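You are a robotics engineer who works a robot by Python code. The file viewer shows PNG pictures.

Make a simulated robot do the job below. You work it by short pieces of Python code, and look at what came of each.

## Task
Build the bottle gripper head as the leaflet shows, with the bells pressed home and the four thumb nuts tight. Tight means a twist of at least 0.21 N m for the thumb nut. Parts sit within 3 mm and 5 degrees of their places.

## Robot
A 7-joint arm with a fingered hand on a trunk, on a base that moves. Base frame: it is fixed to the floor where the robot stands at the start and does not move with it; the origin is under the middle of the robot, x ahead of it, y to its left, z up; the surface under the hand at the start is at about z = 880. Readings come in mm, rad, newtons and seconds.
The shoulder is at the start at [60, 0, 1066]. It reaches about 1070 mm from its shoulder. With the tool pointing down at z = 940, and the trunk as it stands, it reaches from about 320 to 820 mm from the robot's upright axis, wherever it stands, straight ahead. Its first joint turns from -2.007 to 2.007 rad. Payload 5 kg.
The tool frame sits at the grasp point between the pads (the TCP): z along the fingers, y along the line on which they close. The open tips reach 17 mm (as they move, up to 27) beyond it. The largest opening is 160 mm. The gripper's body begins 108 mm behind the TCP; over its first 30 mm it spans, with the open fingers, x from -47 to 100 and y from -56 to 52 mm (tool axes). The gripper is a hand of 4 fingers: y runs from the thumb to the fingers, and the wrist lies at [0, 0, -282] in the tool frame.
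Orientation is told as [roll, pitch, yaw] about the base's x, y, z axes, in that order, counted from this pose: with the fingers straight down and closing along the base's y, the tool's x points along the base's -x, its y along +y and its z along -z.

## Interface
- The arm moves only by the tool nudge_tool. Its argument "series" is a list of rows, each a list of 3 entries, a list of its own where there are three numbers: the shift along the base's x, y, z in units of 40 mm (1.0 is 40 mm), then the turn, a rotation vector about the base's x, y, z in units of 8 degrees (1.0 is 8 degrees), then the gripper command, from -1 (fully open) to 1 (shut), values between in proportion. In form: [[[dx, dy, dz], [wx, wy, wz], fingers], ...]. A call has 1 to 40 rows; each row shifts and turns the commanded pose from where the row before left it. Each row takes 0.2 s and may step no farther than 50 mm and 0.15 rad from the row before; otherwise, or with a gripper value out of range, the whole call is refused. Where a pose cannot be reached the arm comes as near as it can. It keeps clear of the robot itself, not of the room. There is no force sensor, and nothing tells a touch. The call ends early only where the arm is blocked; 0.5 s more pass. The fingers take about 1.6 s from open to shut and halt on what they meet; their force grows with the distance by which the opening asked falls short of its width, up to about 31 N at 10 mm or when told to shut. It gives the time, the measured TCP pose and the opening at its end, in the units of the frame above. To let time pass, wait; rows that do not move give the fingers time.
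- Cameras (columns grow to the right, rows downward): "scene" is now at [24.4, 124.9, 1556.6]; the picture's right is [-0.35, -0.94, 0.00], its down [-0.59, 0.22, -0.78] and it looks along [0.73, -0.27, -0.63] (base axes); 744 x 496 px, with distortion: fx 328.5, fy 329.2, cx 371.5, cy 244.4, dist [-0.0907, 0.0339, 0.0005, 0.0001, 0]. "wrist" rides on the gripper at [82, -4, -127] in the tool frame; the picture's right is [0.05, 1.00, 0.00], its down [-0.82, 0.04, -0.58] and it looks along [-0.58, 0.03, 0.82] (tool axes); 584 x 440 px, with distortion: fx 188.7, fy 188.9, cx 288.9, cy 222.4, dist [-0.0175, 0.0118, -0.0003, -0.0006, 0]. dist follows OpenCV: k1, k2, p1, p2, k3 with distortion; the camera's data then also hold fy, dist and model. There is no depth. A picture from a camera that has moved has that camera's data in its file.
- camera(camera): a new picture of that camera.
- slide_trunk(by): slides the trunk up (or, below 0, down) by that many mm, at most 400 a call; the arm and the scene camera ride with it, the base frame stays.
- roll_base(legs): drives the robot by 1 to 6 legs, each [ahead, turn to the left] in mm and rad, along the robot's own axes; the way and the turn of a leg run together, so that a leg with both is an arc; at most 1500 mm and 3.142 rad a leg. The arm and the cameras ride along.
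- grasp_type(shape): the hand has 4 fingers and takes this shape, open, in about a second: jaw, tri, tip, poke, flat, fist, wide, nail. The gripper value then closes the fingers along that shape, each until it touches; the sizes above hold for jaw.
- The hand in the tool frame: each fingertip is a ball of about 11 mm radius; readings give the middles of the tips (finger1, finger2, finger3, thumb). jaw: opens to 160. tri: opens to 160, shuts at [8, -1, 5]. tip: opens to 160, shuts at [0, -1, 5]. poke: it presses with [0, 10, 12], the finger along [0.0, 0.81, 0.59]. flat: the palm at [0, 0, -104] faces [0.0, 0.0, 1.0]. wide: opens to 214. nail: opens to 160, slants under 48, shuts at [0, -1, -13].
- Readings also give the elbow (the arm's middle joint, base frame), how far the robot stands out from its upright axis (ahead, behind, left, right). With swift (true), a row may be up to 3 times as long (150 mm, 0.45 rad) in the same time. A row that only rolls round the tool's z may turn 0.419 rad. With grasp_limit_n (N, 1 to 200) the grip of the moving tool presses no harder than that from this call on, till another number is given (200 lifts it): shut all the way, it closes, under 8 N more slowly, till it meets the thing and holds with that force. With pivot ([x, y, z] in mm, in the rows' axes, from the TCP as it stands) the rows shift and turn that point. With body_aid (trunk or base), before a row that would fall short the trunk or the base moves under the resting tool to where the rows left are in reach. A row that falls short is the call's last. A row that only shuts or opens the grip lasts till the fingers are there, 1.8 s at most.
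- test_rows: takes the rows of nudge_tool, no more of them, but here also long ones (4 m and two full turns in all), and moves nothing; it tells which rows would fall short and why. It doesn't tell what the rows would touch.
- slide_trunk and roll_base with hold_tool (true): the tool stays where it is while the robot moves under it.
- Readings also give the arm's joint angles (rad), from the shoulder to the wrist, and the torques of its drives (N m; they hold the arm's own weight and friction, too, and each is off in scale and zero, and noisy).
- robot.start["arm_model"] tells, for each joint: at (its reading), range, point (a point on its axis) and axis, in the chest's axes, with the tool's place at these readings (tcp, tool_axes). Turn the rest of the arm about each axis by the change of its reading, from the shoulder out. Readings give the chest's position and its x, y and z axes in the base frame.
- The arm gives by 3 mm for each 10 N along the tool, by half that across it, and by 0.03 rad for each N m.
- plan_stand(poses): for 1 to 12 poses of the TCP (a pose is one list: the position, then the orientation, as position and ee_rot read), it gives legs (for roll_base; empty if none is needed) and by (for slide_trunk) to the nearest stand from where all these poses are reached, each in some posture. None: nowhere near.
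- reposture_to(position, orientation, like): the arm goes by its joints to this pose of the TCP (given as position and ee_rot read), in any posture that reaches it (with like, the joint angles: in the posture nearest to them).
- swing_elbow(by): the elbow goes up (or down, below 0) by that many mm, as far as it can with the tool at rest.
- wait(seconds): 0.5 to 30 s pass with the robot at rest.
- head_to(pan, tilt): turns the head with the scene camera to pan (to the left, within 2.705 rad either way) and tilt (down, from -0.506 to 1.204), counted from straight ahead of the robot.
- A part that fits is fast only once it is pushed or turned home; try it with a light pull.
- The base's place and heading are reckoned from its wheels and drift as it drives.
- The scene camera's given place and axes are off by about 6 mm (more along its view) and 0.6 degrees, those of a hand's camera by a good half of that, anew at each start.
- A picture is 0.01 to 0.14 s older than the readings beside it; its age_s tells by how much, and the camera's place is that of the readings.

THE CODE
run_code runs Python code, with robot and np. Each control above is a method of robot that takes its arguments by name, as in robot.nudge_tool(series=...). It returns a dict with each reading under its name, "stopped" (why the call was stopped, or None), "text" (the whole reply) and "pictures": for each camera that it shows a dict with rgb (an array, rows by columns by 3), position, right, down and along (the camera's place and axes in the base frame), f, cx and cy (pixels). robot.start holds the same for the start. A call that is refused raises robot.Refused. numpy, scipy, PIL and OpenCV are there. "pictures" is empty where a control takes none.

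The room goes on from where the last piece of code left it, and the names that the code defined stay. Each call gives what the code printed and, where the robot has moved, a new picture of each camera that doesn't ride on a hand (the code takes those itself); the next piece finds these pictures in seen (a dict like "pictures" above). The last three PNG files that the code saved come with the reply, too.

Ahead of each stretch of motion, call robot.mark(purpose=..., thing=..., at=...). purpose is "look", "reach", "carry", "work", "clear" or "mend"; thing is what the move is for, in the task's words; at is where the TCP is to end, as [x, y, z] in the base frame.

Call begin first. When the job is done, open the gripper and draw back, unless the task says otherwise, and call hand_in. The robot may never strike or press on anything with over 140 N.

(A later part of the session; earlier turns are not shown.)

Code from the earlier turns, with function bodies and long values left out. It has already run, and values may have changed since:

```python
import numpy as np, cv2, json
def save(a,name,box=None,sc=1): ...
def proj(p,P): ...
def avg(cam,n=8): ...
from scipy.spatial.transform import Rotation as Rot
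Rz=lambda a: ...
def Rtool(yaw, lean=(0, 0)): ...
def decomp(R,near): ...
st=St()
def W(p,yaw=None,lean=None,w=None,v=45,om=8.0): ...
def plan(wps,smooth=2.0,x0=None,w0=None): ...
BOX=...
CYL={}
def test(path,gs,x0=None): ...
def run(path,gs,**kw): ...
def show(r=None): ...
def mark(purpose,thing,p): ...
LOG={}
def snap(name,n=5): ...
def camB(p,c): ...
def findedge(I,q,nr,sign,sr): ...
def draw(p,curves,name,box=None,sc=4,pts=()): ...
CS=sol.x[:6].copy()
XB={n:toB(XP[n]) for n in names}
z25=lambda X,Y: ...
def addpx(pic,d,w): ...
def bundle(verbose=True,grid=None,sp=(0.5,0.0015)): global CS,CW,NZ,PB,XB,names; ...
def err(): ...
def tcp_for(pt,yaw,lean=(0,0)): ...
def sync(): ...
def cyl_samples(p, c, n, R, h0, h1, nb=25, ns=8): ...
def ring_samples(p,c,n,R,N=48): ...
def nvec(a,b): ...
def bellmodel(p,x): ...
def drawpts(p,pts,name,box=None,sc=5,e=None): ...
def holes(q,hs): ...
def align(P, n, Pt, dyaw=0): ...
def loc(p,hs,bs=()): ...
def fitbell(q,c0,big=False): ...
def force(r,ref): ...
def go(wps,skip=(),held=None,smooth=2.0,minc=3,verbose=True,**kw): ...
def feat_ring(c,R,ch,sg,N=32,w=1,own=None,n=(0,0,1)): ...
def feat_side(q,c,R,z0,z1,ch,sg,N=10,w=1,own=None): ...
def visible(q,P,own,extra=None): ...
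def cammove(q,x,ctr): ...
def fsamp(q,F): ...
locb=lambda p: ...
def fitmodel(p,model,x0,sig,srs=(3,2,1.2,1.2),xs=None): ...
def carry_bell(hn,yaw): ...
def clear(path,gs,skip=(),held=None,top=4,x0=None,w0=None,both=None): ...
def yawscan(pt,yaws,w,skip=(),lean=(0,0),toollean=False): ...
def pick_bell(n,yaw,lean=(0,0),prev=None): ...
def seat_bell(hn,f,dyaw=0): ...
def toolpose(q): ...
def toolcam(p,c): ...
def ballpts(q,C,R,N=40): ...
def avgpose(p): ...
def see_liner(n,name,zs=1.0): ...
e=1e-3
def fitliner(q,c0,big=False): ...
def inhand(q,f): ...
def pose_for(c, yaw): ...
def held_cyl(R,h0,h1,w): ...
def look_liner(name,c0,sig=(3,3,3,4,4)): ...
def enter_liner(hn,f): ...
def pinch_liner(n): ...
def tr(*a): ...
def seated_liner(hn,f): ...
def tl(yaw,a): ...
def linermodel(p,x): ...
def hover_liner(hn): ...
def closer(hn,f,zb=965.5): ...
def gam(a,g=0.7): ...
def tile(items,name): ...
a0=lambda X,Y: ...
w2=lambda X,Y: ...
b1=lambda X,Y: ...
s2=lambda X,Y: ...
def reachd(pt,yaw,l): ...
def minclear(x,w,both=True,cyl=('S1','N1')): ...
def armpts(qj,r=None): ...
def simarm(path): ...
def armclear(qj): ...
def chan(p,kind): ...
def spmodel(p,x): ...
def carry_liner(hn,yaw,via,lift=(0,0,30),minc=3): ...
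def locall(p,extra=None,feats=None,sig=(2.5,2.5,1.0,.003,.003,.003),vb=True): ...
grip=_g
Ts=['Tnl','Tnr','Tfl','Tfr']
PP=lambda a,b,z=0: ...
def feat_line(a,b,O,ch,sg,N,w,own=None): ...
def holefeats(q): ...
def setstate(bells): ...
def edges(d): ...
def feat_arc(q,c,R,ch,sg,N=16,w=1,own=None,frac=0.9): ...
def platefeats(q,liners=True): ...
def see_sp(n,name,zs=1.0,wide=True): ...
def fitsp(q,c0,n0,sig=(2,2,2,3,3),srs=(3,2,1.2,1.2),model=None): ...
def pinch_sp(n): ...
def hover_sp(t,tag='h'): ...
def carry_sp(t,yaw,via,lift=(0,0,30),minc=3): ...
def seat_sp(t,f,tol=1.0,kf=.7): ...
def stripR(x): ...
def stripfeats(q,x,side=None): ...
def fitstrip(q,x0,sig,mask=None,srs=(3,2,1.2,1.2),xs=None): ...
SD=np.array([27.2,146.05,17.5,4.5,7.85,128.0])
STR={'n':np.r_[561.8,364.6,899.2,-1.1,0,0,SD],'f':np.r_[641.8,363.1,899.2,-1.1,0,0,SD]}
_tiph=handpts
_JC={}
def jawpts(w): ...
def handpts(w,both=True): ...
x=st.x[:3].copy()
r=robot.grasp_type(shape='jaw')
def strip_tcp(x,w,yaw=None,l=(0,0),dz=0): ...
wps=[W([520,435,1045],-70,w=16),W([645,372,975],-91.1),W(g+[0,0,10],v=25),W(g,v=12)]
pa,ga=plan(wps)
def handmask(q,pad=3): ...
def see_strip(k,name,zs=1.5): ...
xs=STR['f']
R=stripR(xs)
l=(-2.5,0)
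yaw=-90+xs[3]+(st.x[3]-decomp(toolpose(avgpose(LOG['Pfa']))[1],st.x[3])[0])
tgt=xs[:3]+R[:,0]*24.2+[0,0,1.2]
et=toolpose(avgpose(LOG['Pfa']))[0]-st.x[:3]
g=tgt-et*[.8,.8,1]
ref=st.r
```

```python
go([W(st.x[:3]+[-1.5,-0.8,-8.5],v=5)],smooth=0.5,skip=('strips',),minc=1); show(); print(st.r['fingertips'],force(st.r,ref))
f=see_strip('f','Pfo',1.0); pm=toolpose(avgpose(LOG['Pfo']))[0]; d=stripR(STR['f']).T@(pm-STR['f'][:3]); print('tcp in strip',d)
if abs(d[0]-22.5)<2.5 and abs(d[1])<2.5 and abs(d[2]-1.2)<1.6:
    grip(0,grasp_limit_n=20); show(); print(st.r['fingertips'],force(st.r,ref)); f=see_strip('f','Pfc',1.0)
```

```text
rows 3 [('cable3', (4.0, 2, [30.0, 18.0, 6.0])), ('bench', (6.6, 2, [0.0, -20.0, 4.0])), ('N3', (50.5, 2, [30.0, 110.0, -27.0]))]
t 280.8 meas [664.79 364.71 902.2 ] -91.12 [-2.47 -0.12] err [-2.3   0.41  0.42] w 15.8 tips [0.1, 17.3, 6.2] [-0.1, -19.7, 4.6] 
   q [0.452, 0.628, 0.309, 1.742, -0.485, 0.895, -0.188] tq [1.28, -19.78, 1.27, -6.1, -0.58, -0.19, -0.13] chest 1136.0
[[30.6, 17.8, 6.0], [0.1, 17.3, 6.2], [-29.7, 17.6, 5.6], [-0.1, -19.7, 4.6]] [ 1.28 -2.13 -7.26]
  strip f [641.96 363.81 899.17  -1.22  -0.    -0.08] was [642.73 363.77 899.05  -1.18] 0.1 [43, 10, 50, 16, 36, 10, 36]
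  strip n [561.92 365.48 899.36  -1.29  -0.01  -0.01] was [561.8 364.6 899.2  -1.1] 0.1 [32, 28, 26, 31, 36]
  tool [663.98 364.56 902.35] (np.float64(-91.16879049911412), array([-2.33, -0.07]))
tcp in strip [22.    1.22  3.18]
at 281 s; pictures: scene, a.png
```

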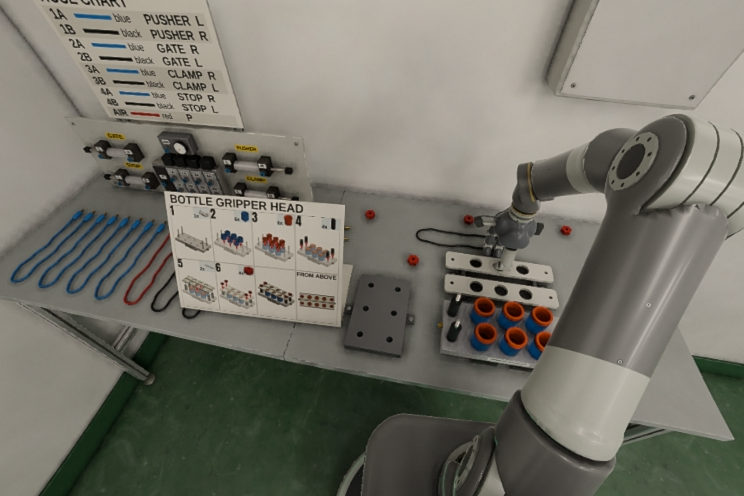

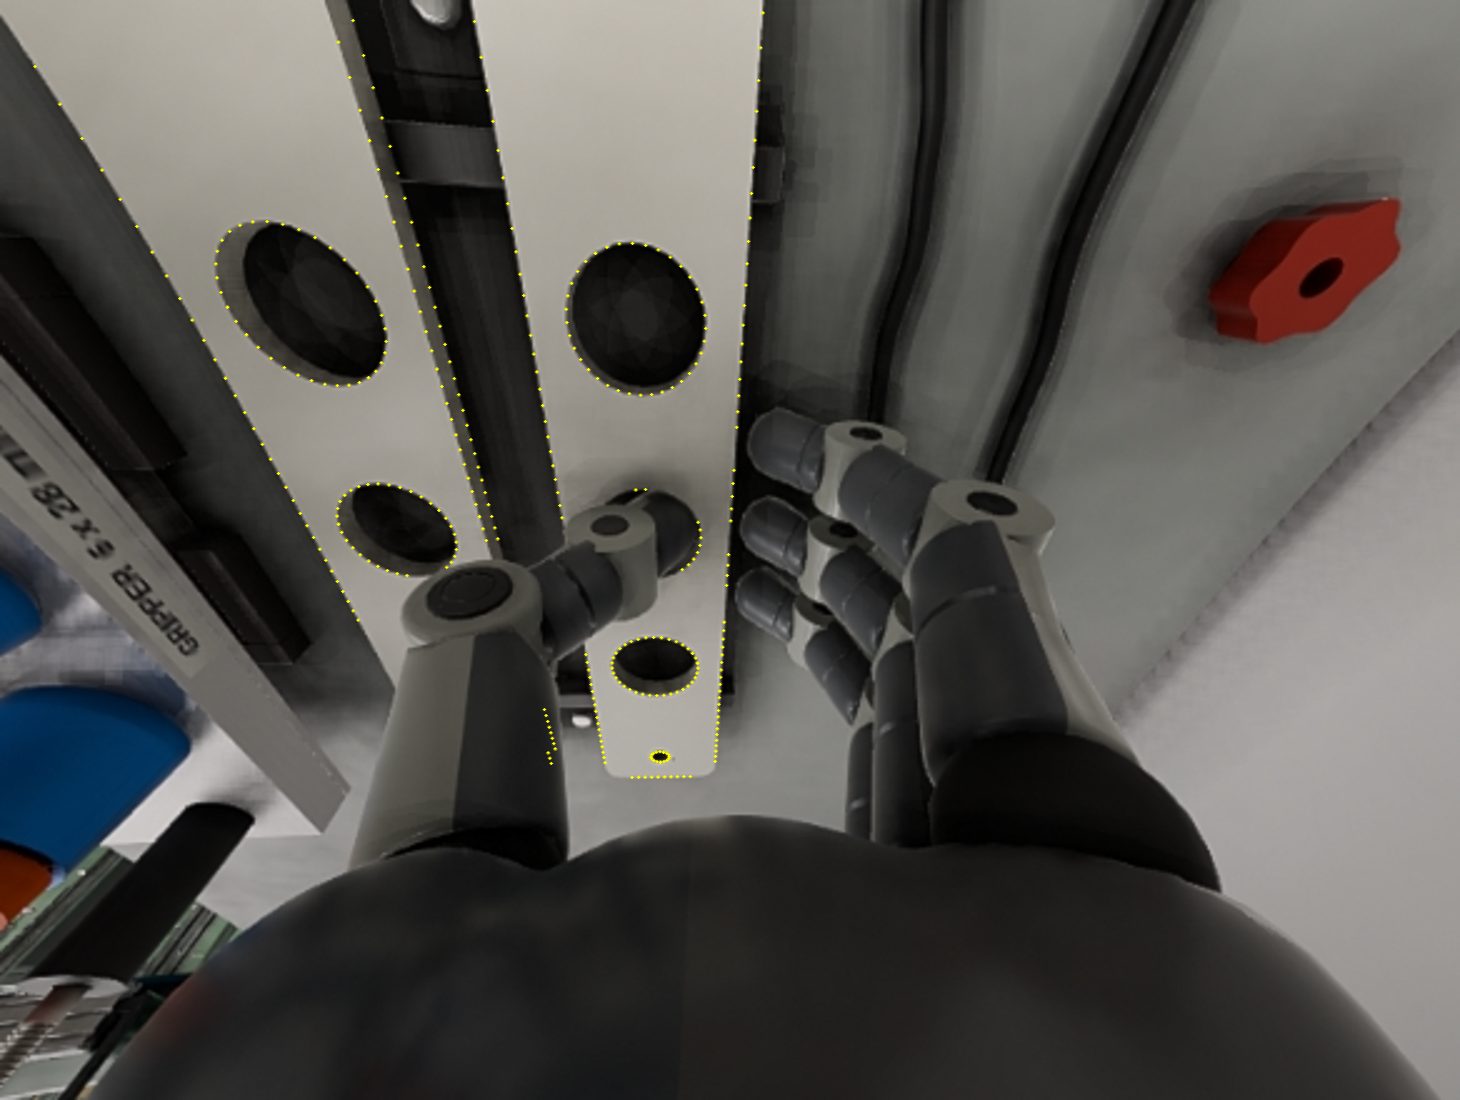

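```python
grip(0,grasp_limit_n=20); show(); print(st.r['fingertips'],force(st.r,ref)); f=see_strip('f','Pfc',1.0)
pm=toolpose(avgpose(LOG['Pfc']))[0]; d=stripR(STR['f']).T@(pm-STR['f'][:3]); print('tcp in strip',d)
tile([(LOG['Pfo']['rgb'],(200,150,350,270),5),(LOG['Pfc']['rgb'],(200,150,350,270),5)],'b.png')
```

```text
t 282.1 meas [662.98 363.92 901.2 ] -91.24 [-2.18 -0.18] err [-4.11 -0.37 -0.58] w 8.8 tips [-0.1, 12.1, 6.0] [0.3, -15.2, 2.7] 
   q [0.452, 0.628, 0.309, 1.745, -0.485, 0.895, -0.187] tq [-0.66, -21.62, 3.0, -6.82, -0.02, -0.47, 0.04] chest 1135.9
[[29.7, 11.6, 6.7], [-0.1, 12.1, 6.0], [-30.2, 11.6, 6.4], [0.3, -15.2, 2.7]] [ 1.68  0.74 -3.89]
  strip f [640.12 363.68 899.42  -1.41  -0.    -0.11] was [641.96 363.81 899.17  -1.22] 0.1 [43, 10, 44, 16, 36, 10, 36]
  strip n [561.48 365.38 899.53  -1.29  -0.01  -0.04] was [561.8 364.6 899.2  -1.1] 0.09 [32, 28, 26, 32, 36]
  tool [662.17 363.83 901.45] (np.float64(-91.17566410697115), array([-2.19,  0.04]))
tcp in strip [22.05  0.7   2.02]
at 282 s; pictures: scene, a.png, b.png
```

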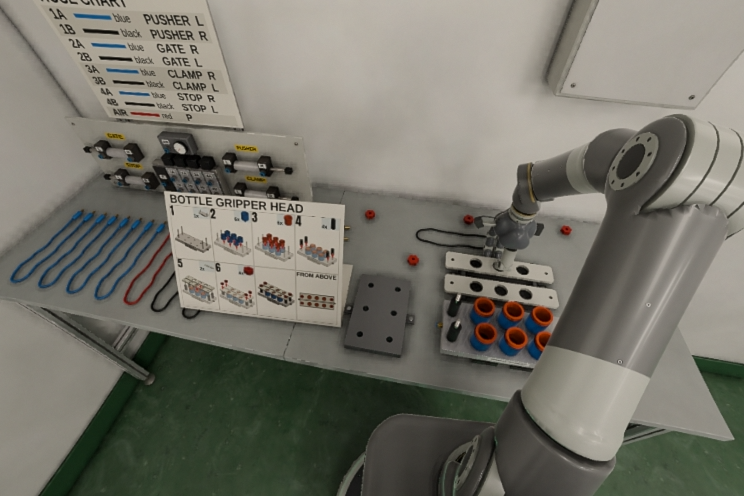

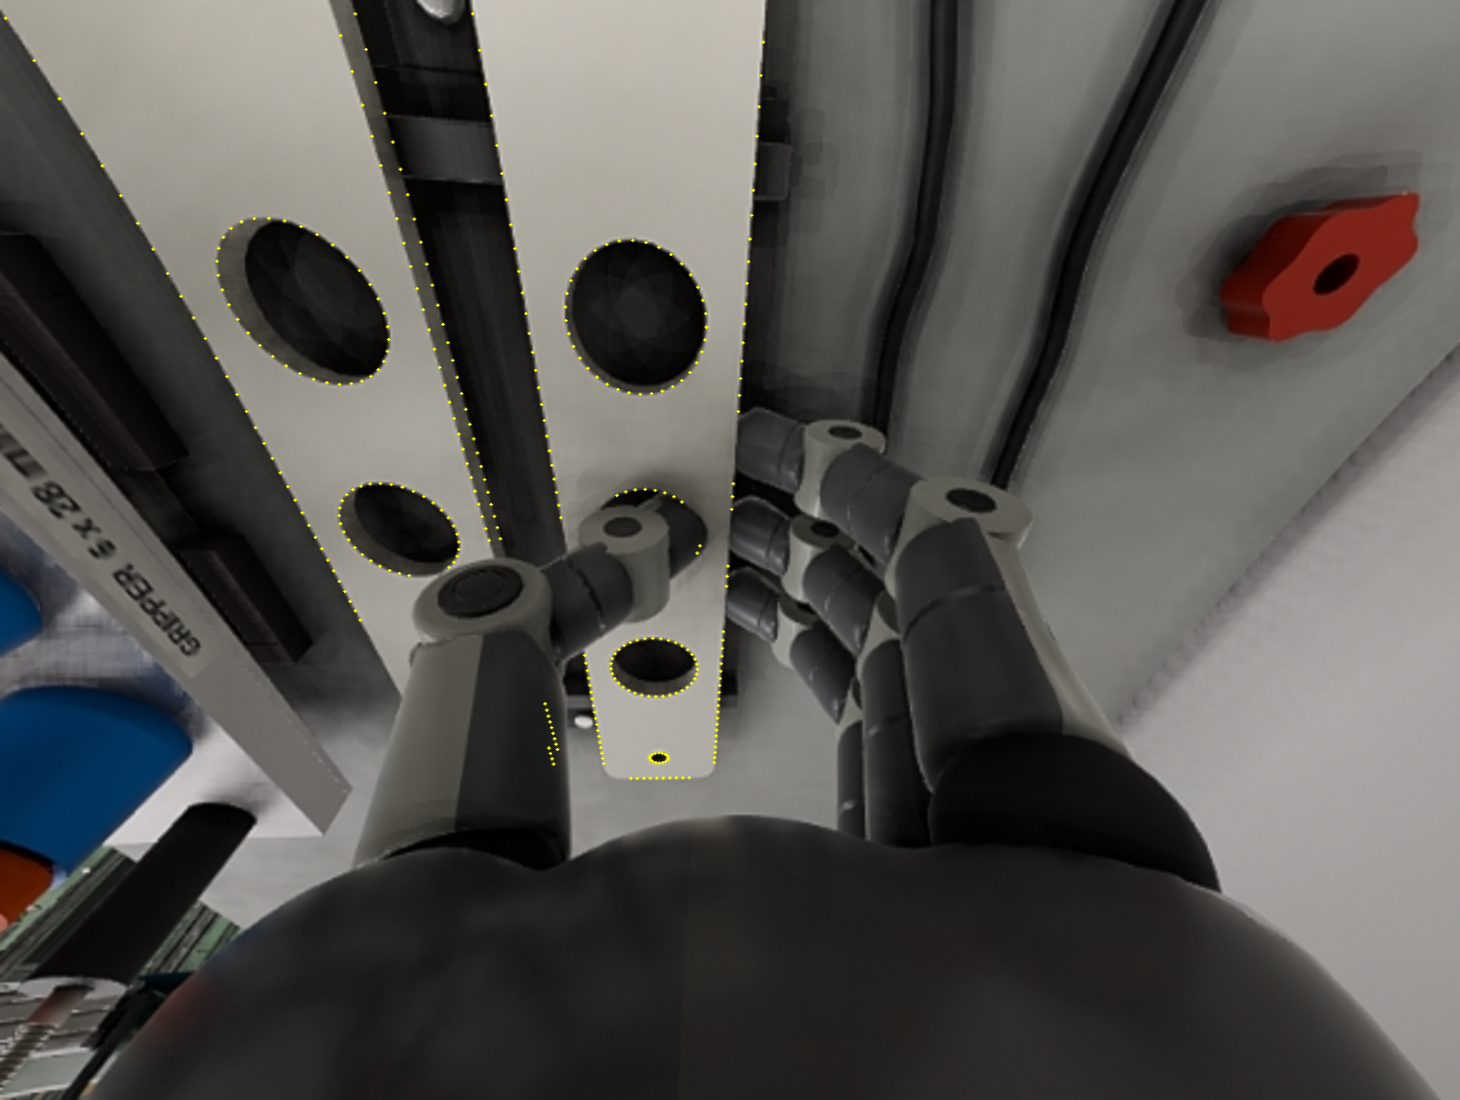

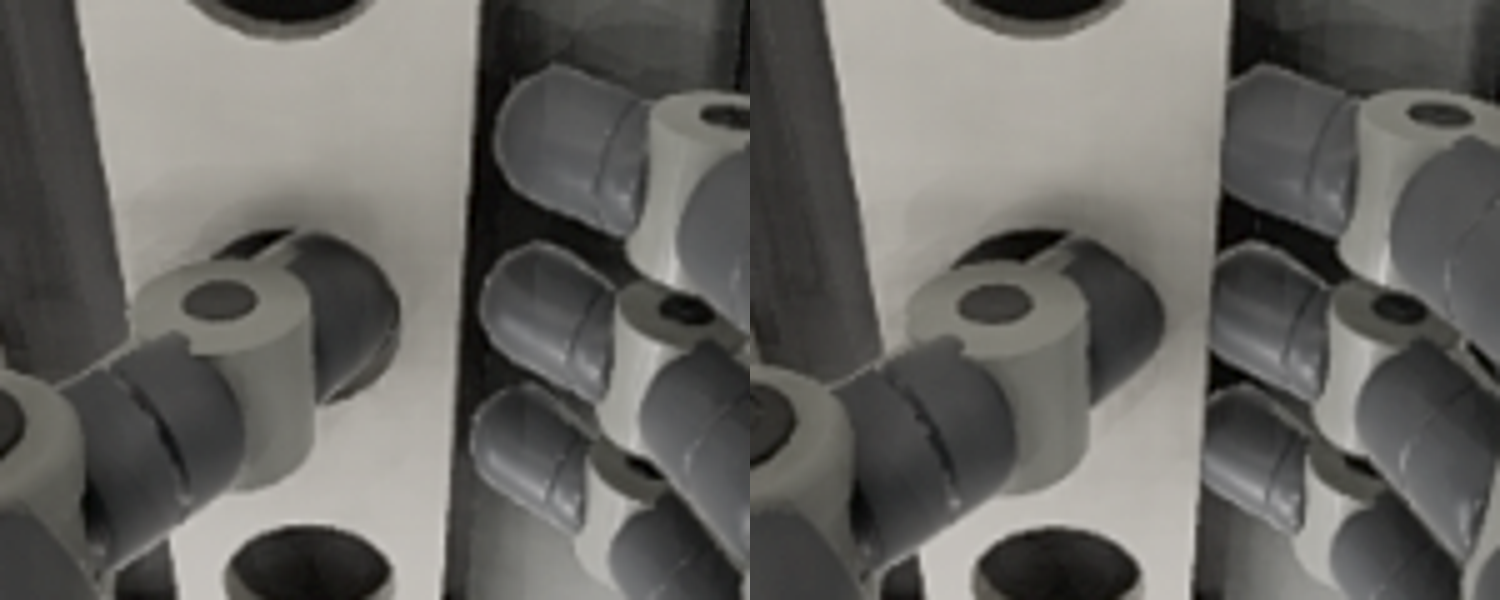

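```python
def strip_in(q,x):
    pm,Rm=toolpose(q); st.sc=Rm.T@(x[:3]-pm); st.sR=Rm.T@stripR(x)
def strip_from(pm,Rm):
    c=pm+Rm@st.sc; R=Rm@st.sR; yaw=np.degrees(np.arctan2(-R[0,1],R[1,1])); rv=np.degrees(Rot.from_matrix(Rz(-np.radians(yaw))@R).as_rotvec())
    return np.r_[c,yaw,rv[1],rv[0],SD]
def held_strip(q,sig=(1.5,1.5,1.5,.5,1.5,1.0),srs=(4,2.5,1.5,1.2)):
    x0=strip_from(*toolpose(q)); f=fitstrip(q,x0,list(sig)+[.05,.05,.05,.05,.05,e],mask=handmask(q),srs=srs); strip_in(q,f['x'])
    print('  strip',f['x'][:6],'pred',x0[:6],'sd',f['sd'][:6],round(f['rms'],2),f['n'],'\n  in hand',st.sc); return f
strip_in(avgpose(LOG['Pfc']),f['x'])
mark("carry","strip",[416,367,985])
go([W(st.x[:3]+[0,0,14],v=6)],smooth=0.7,skip=('strips',),minc=1); show(); print(st.r['fingertips'],force(st.r,ref))
p=snap('Pfl',5); q=avgpose(p); f=held_strip(q,sig=(1.5,1.5,1.5,.5,4,1.5)); drawpts(q,f['pts'],'a.png',(150,0,400,330),4)
```

```text
rows 3 [('bench', (8.3, 0, [0.0, -12.0, 4.0])), ('cable3', (10.5, 0, [30.0, 17.0, -0.0])), ('N3', (51.4, 0, [30.0, 110.0, -27.0]))]
t 283.2 meas [665.77 363.27 913.7 ] -91.12 [-2.41 -0.07] err [-1.32 -1.03 -2.08] w 8.7 tips [-0.1, 12.1, 6.0] [0.3, -15.2, 2.7] 
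   q [0.457, 0.609, 0.312, 1.738, -0.483, 0.92, -0.204] tq [-0.39, -24.17, 3.23, -7.72, -0.04, -0.05, 0.01] chest 1135.8
[[29.7, 11.6, 6.7], [-0.1, 12.1, 6.0], [-30.2, 11.6, 6.4], [0.3, -15.2, 2.7]] [0.07 0.64 1.38]
  strip [643.12 363.32 911.63  -1.38  -0.74  -0.06] pred [643.13 363.33 911.76  -1.38  -0.32  -0.02] sd [0.05 0.08 0.15 0.02 0.46 0.06] 0.1 [43, 10, 47, 16, 36, 6, 35] 
  in hand [ -0.61 -22.12   1.31]
at 283 s; pictures: scene, a.png
```

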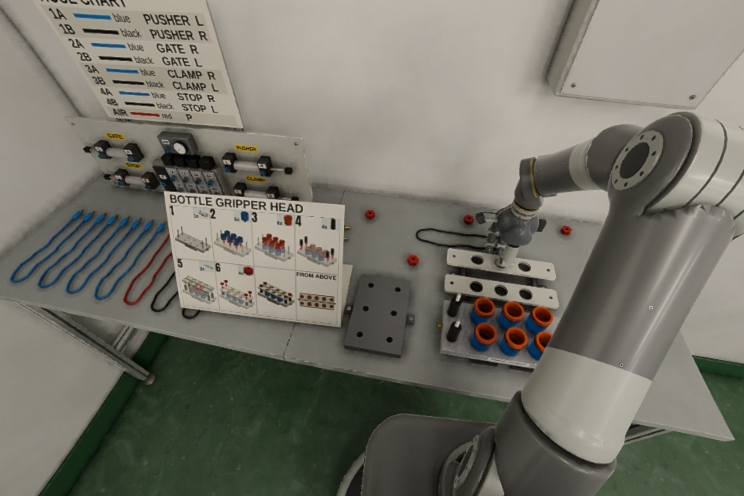

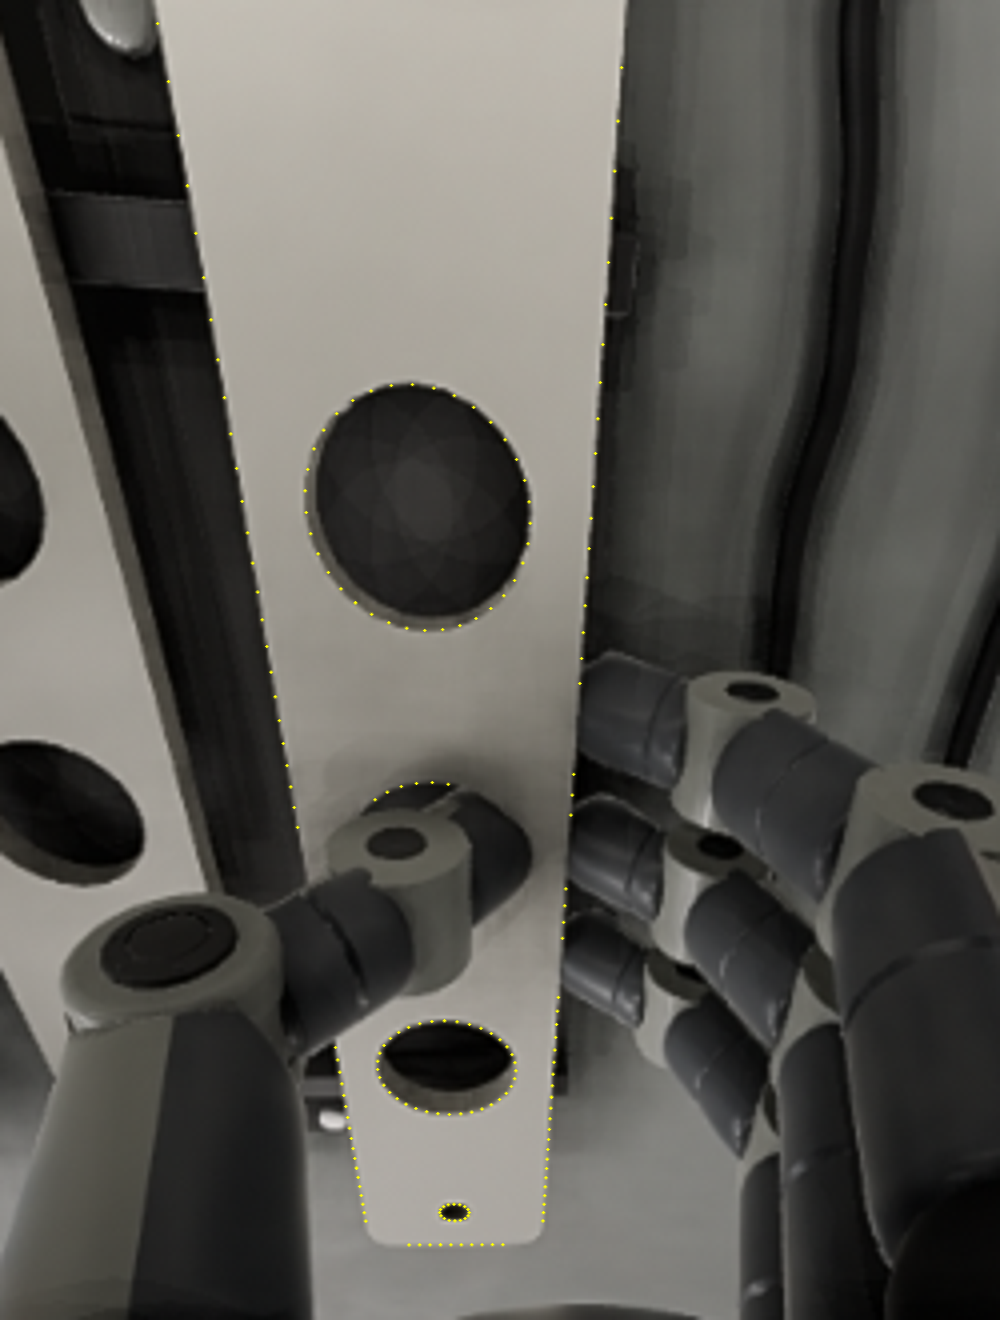

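```python
def strip_sph(r,step=10,na=5,inset=0):
    A=np.linspace(-27+inset,27-inset,na); Bb=np.arange(-146+inset,146.1-inset,(292-2*inset)/round((292-2*inset)/step))
    P=np.array([[a,b,-4] for a in A for b in Bb]); return np.c_[P@st.sR.T+st.sc,np.full(len(P),r)]
def rowpose(row,z):
    a,b=XB['T'+row+'l'],XB['T'+row+'r']; d=a-b
    return np.r_[(a[:2]+b[:2])/2,z,np.degrees(np.arctan2(-d[0],d[1])),0,0,SD]
def cmd_for(xt):
    Rm=stripR(xt)@st.sR.T; y,l=decomp(Rm,st.x[3]); return np.array(xt[:3])-Rm@st.sc,y,l
def strip_align(x,xt,k=1.0,krot=(1,1,1)):
    rv=Rot.from_matrix(stripR(xt)@stripR(x).T).as_rotvec()*krot; dR=Rot.from_rotvec(rv).as_matrix(); y,l=decomp(dR@Rtool(st.x[3],st.x[4:]),st.x[3])
    P=np.array(x[:3]); Pt=P+(np.array(xt[:3])-P)*[k,k,1]; return Pt+dR@(st.x[:3]-P),y,l
def hover_strip(row,tag,feats=None):
    p=snap('P'+row+tag,6); q=locall(p,strip_sph(9,10,5,3),feats); q['r']=p['r']; f=held_strip(q); x=f['x']; R=stripR(x); f['m']={}
    for s,t in((1,'l'),(-1,'r')):
        f['m'][t]=x[:3]+s*128*R[:,1]-8*R[:,2]-XB['T'+row+t]; print('  miss',t,f['m'][t])
    print('  et',toolpose(q)[0]-st.x[:3]); f['q']=q
    drawpts(q,np.vstack([q['pts'],f['pts']]),'a.png',(80,0,520,330),3.4); return f
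xt=rowpose('n',1003.2+8+6); g,yaw,l=cmd_for(xt); g=g+[3,1.3,2]; print(xt[:4],g,yaw,l); x=st.x[:3].copy()
del BOX['strips']; BOX['stripn']=(np.array([561.8,365,888.]),np.array([29.,147,11.]),np.eye(3)); STRF=STR.pop('f')
wps=[W(x+[0,0,20],v=20),W([625,365,1000],v=35),W([540,367,1045],yaw,l,v=35),W(g+[25,0,24],v=35),W(g+[0,0,12],v=15),W(g,v=6)]
go(wps,held=(9,strip_sph(4,10,7,4)),skip=('bench','cable3')); show()
f=hover_strip('n','h')
```

```text
[ 393.37  367.44 1017.2    -1.1 ] [ 418.45  369.01 1021.19] -90.85548885784972 [-1.76 -0.14]
rows 15 [('Tnr', (8.0, 14, [-132.0, -23.0, 5.0])), ('Tnl', (8.1, 14, [121.0, -22.0, 6.0])), ('stripn', (26.2, 0, [-143.0, -46.0, 4.0]))]
t 286.6 meas [ 414.57  366.89 1018.7 ] -90.55 [-1.55 -0.21] err [-3.88 -2.12 -2.49] w 8.6 tips [-0.1, 12.1, 6.0] [0.3, -15.2, 2.7] 
   q [0.634, -0.124, 0.286, 2.393, -0.199, 0.983, -0.586] tq [-0.53, -8.94, -0.64, -7.95, 0.08, 0.01, 0.0] chest 1135.9
  loc [-2.01 -0.65  0.85] [-0.32 -0.11 -2.14] sd [0.21 0.24 0.57] 0.21 [12, 1, 8, 24, 21, 5, 5, 10]
  strip [ 390.78  366.9  1017.02   -0.96    0.08    0.05] pred [ 390.75  366.95 1017.05   -0.95    0.14    0.07] sd [0.05 0.08 0.16 0.02 0.45 0.06] 0.1 [40, 10, 40, 16, 34, 6, 35] 
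  in hand [ -0.66 -22.09   1.34]
  miss l [-2.92 -0.52  5.96]
  miss r [-2.3  -0.53  5.75]
  et [-5.62 -1.73 -2.21]
at 287 s; pictures: scene, a.png
```

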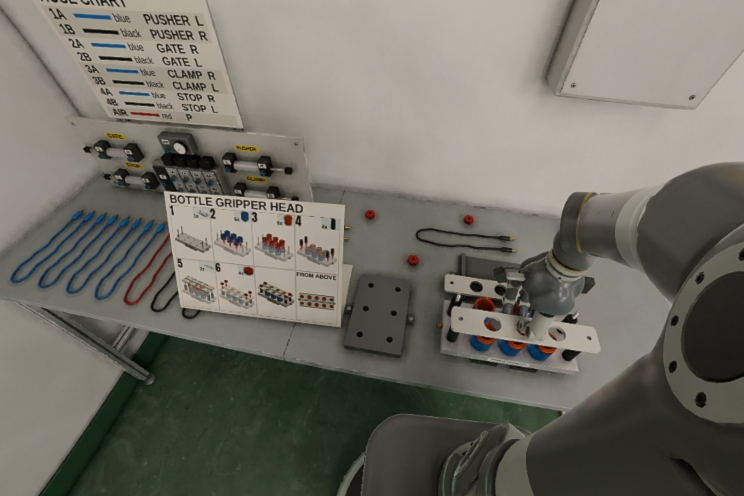

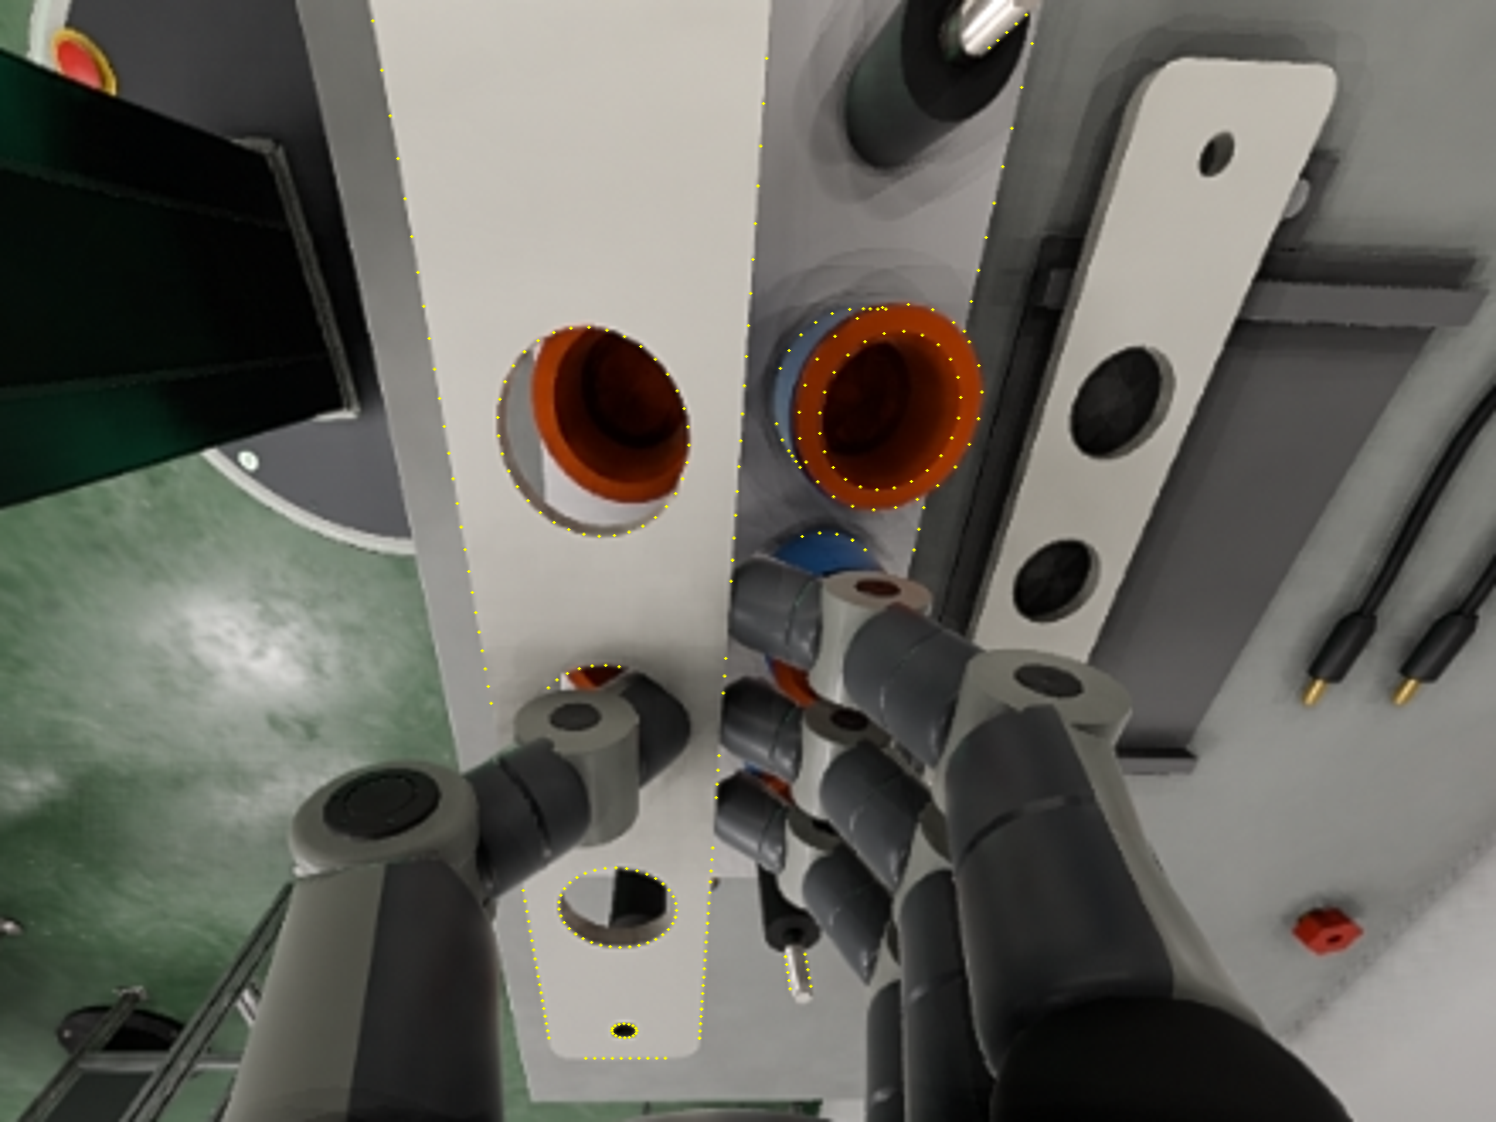

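```python
def strip_occ(o,P,x,pad=1.5):
    R=stripR(x); ol=R.T@(o-x[:3]); Pl=(P-x[:3])@R; hid=np.zeros(len(P),bool)
    for z in(0,-4,-8):
        t=(z-ol[2])/(Pl[:,2]-ol[2]); Q=ol+t[:,None]*(Pl-ol); ins=(np.abs(Q[:,0])<27+pad)&(np.abs(Q[:,1])<146+pad)
        for h in(-64,0,64): ins&=np.hypot(Q[:,0],Q[:,1]-h)>17.5-pad
        hid|=ins&(t>0)&(t<0.999)
    return hid
def cutF(F,ok): return {**F,'P':F['P'][ok],'T':F['T'][ok],'O':F['O'][ok]}
PLACED={}
def feats_strip(q):
    Fs=platefeats(q); xs=[strip_from(*toolpose(q))] if st.held else []
    for n in Ts:
        if 's'+n in CYL and np.linalg.norm(q['position'][:2]-XB[n][:2])>25: Fs.append(feat_side(q,XB[n],11.75,928,970,'log',1,8,.4,(n,'s'+n)))
    out=[]
    for F in Fs:
        ok=np.ones(len(F['P']),bool)
        for x in xs+list(PLACED.values()): ok&=~strip_occ(q['position'],F['P'],x,2.5)
        if ok.sum()>=4: out.append(cutF(F,ok))
    for x in PLACED.values():
        for F in stripfeats(q,x):
            ok=np.ones(len(F['P']),bool)
            for y in xs: ok&=~strip_occ(q['position'],F['P'],y,2.5)
            if ok.sum()>=4: out.append({**cutF(F,ok),'w':F['w']*.5,'sg':0 if F['sg']==-1 else F['sg'],'own':tuple(CYL.keys())})
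    return out
st.held=True
def hover_strip(row,tag,p=None):
    p=p or snap('P'+row+tag,6); q=locall(p,None,feats_strip); q['r']=p['r']; f=held_strip(q); x=f['x']; R=stripR(x); f['m']={}
    for s,t in((1,'l'),(-1,'r')):
        f['m'][t]=x[:3]+s*128*R[:,1]-8*R[:,2]-XB['T'+row+t]; print('  miss',t,f['m'][t])
    print('  et',toolpose(q)[0]-st.x[:3]); f['q']=q
    drawpts(q,np.vstack([q['pts'],f['pts']]),'a.png',(120,0,440,330),4); return f
f=hover_strip('n','h',LOG['Pnh'])
ps=avg('scene',10); qs=camB(ps,CS); x=f['x']
pts=np.vstack([proj(qs,F['P']) for F in stripfeats(qs,x)]+[proj(qs,feat_side(qs,XB[n],11.75,928,970,'log',1,8,.4)['P']) for n in Ts]+[proj(qs,XB[n])[None] for n in Ts])
drawpts(qs,pts,'b.png',(430,280,610,380),8)
```

```text
loc [-2.03 -0.74  0.91] [-0.55 -0.29 -1.9 ] sd [0.2  0.22 0.47] 0.2 [12, 7, 12, 1, 10, 24, 22, 5, 5, 10, 5, 11]
  strip [ 390.75  366.8  1017.06   -0.94    0.09    0.03] pred [ 390.76  366.8  1017.07   -0.94    0.07    0.03] sd [0.05 0.08 0.16 0.02 0.45 0.06] 0.1 [40, 10, 40, 16, 34, 6, 35] 
  in hand [ -0.67 -22.1    1.36]
  miss l [-2.98 -0.63  5.96]
  miss r [-2.29 -0.64  5.84]
  et [-5.64 -1.82 -2.15]
at 287 s; pictures: a.png, b.png
```

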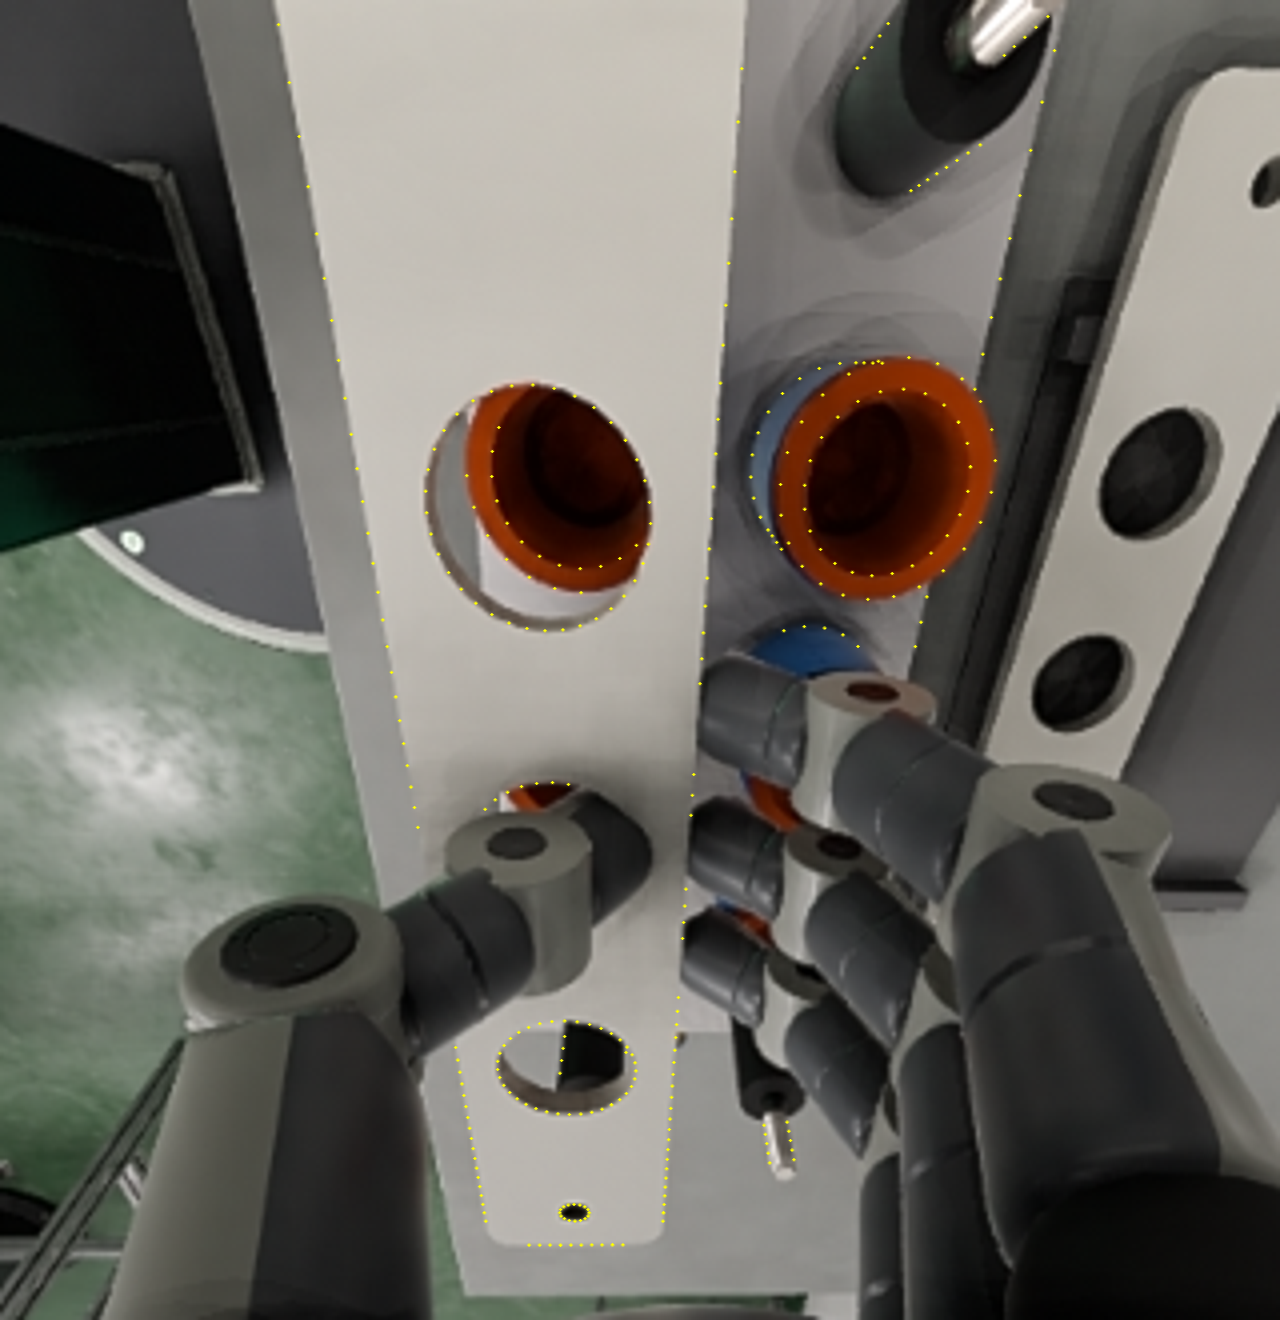

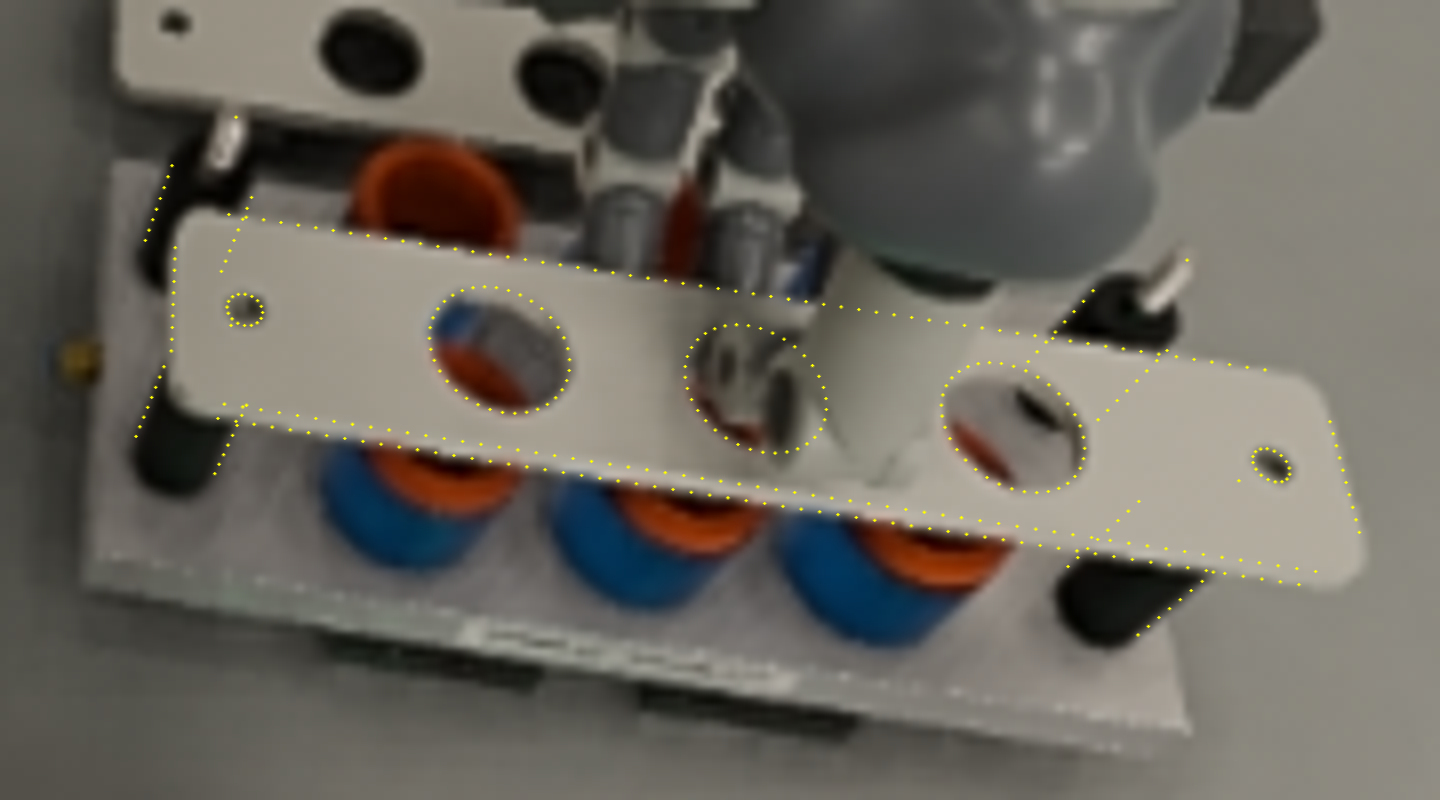

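```python
g,y,l=strip_align(f['x'],rowpose('n',1003.2+8+3),k=0.85,krot=(0,0,1)); print(g-st.x[:3],y,l)
go([W(g,y,l,v=4)],smooth=0.6,verbose=False); show(); f=hover_strip('n','h2')
```

```text
[ 2.24  0.47 -2.86] -91.00953233103212 [-1.76 -0.14]
t 287.3 meas [ 418.77  367.92 1018.1 ] -91.01 [-1.67 -0.26] err [-1.91 -1.56 -0.23] w 8.6 tips [-0.1, 12.1, 6.0] [0.3, -15.2, 2.7] 
   q [0.632, -0.115, 0.29, 2.389, -0.199, 0.974, -0.571] tq [-0.61, -9.75, -1.29, -7.78, 0.03, -0.04, -0.01] chest 1135.9
  loc [-0.22  0.62 -0.62] [-1.44  1.35 -1.16] sd [0.22 0.24 0.51] 0.22 [12, 7, 12, 2, 10, 24, 20, 10, 5, 11, 6]
  strip [ 393.61  367.47 1015.28   -1.38    0.17   -0.06] pred [ 393.6   367.52 1015.32   -1.37    0.05   -0.07] sd [0.05 0.08 0.16 0.02 0.45 0.06] 0.1 [40, 10, 40, 16, 33, 6, 36] 
  in hand [ -0.72 -22.09   1.39]
  miss l [0.84 0.01 3.98]
  miss r [-0.41  0.04  4.26]
  et [-5.03 -1.74 -1.02]
at 287 s; pictures: scene, a.png
```

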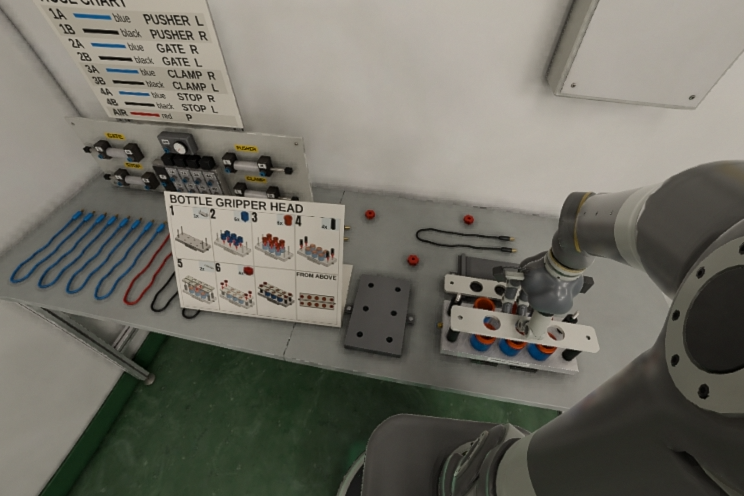

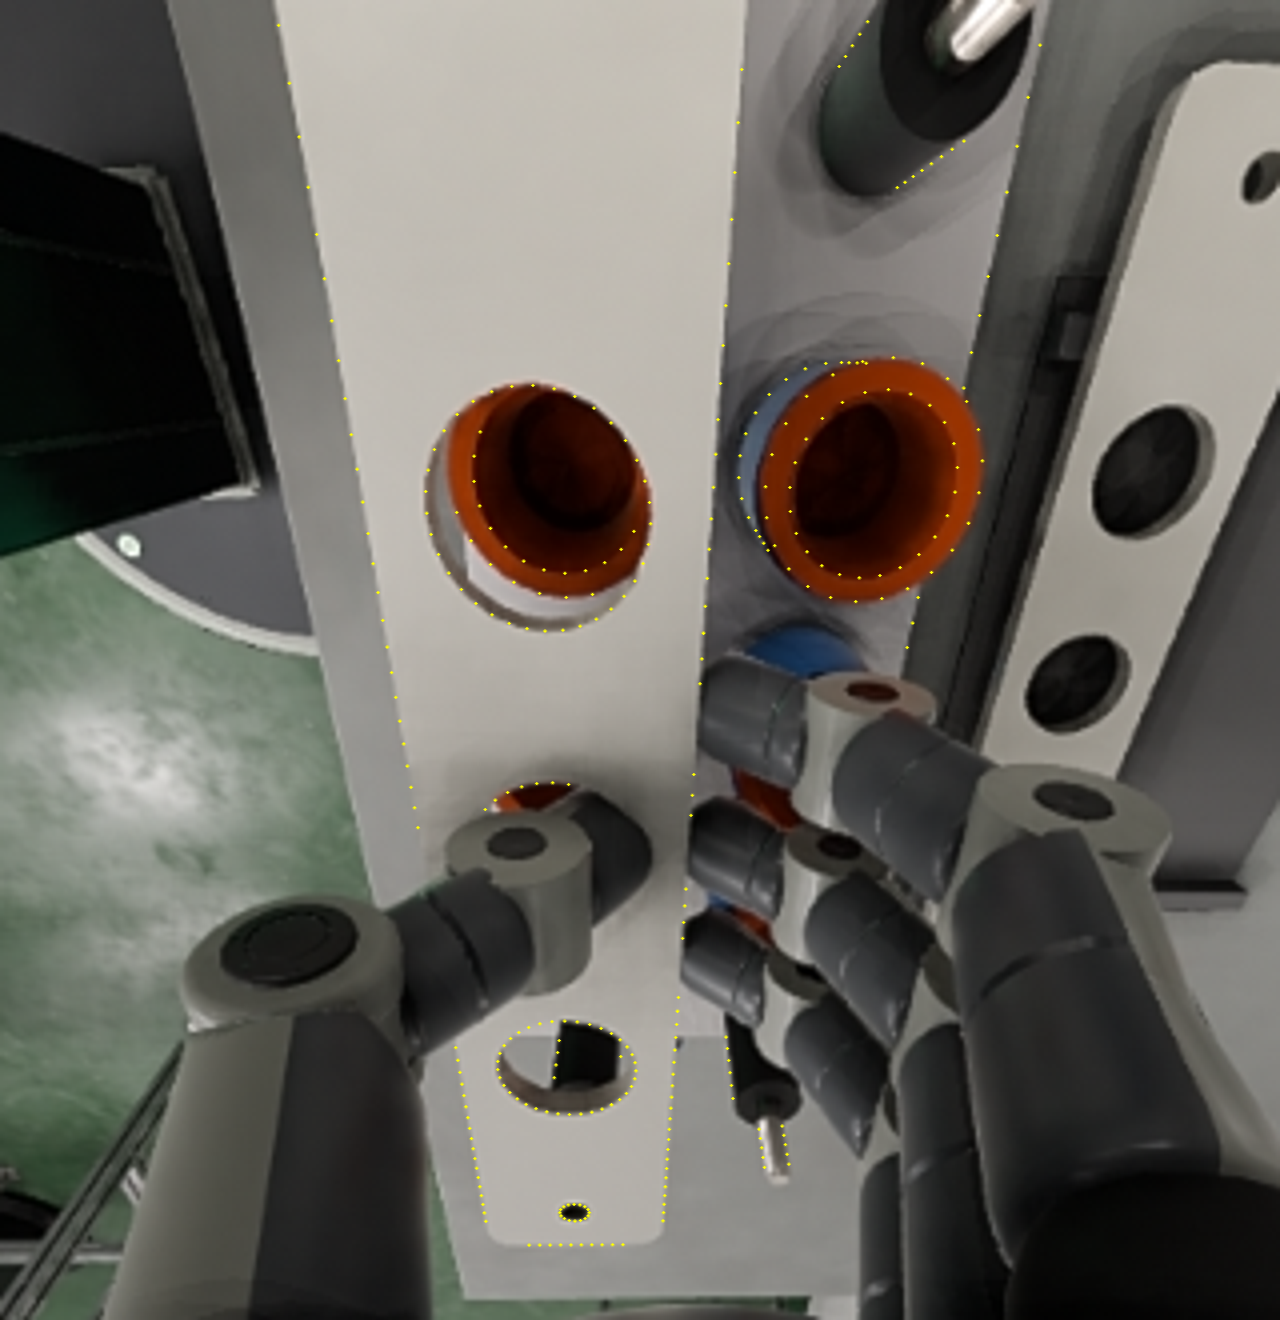

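```python
ref=st.r
go([W(st.x[:3]+[0,0,-8.5],st.x[3]+0.15,v=2.5)],smooth=0.6,verbose=False); show(); print(force(st.r,ref)); f=hover_strip('n','i')
ps=avg('scene',8); save(ps['rgb'],'b.png',(430,280,610,380),8)
```

```text
t 288.3 meas [ 417.58  367.66 1008.4 ] -90.89 [-1.67 -0.26] err [-3.11 -1.82 -1.43] w 8.6 tips [-0.1, 12.1, 6.0] [0.3, -15.2, 2.7] 
   q [0.63, -0.098, 0.29, 2.4, -0.195, 0.944, -0.559] tq [0.12, -9.82, -1.31, -7.81, 0.06, -0.01, -0.05] chest 1135.9
[-0.4  -0.86  0.25]
  loc [0.43 0.09 0.03] [-1.27  0.25 -2.37] sd [0.21 0.24 0.54] 0.28 [8, 9, 1, 10, 24, 19, 10, 5, 11, 7]
  strip [ 393.91  367.39 1006.31   -1.34    0.3    -0.08] pred [ 393.91  367.39 1006.35   -1.34    0.22   -0.07] sd [0.05 0.08 0.16 0.02 0.47 0.07] 0.1 [40, 10, 41, 13, 31, 6, 34] 
  in hand [ -0.71 -22.09   1.43]
  miss l [ 1.05 -0.06 -5.04]
  miss r [-0.06 -0.04 -4.66]
  et [-4.72 -1.8  -1.47]
at 288 s; pictures: scene, a.png, b.png
```

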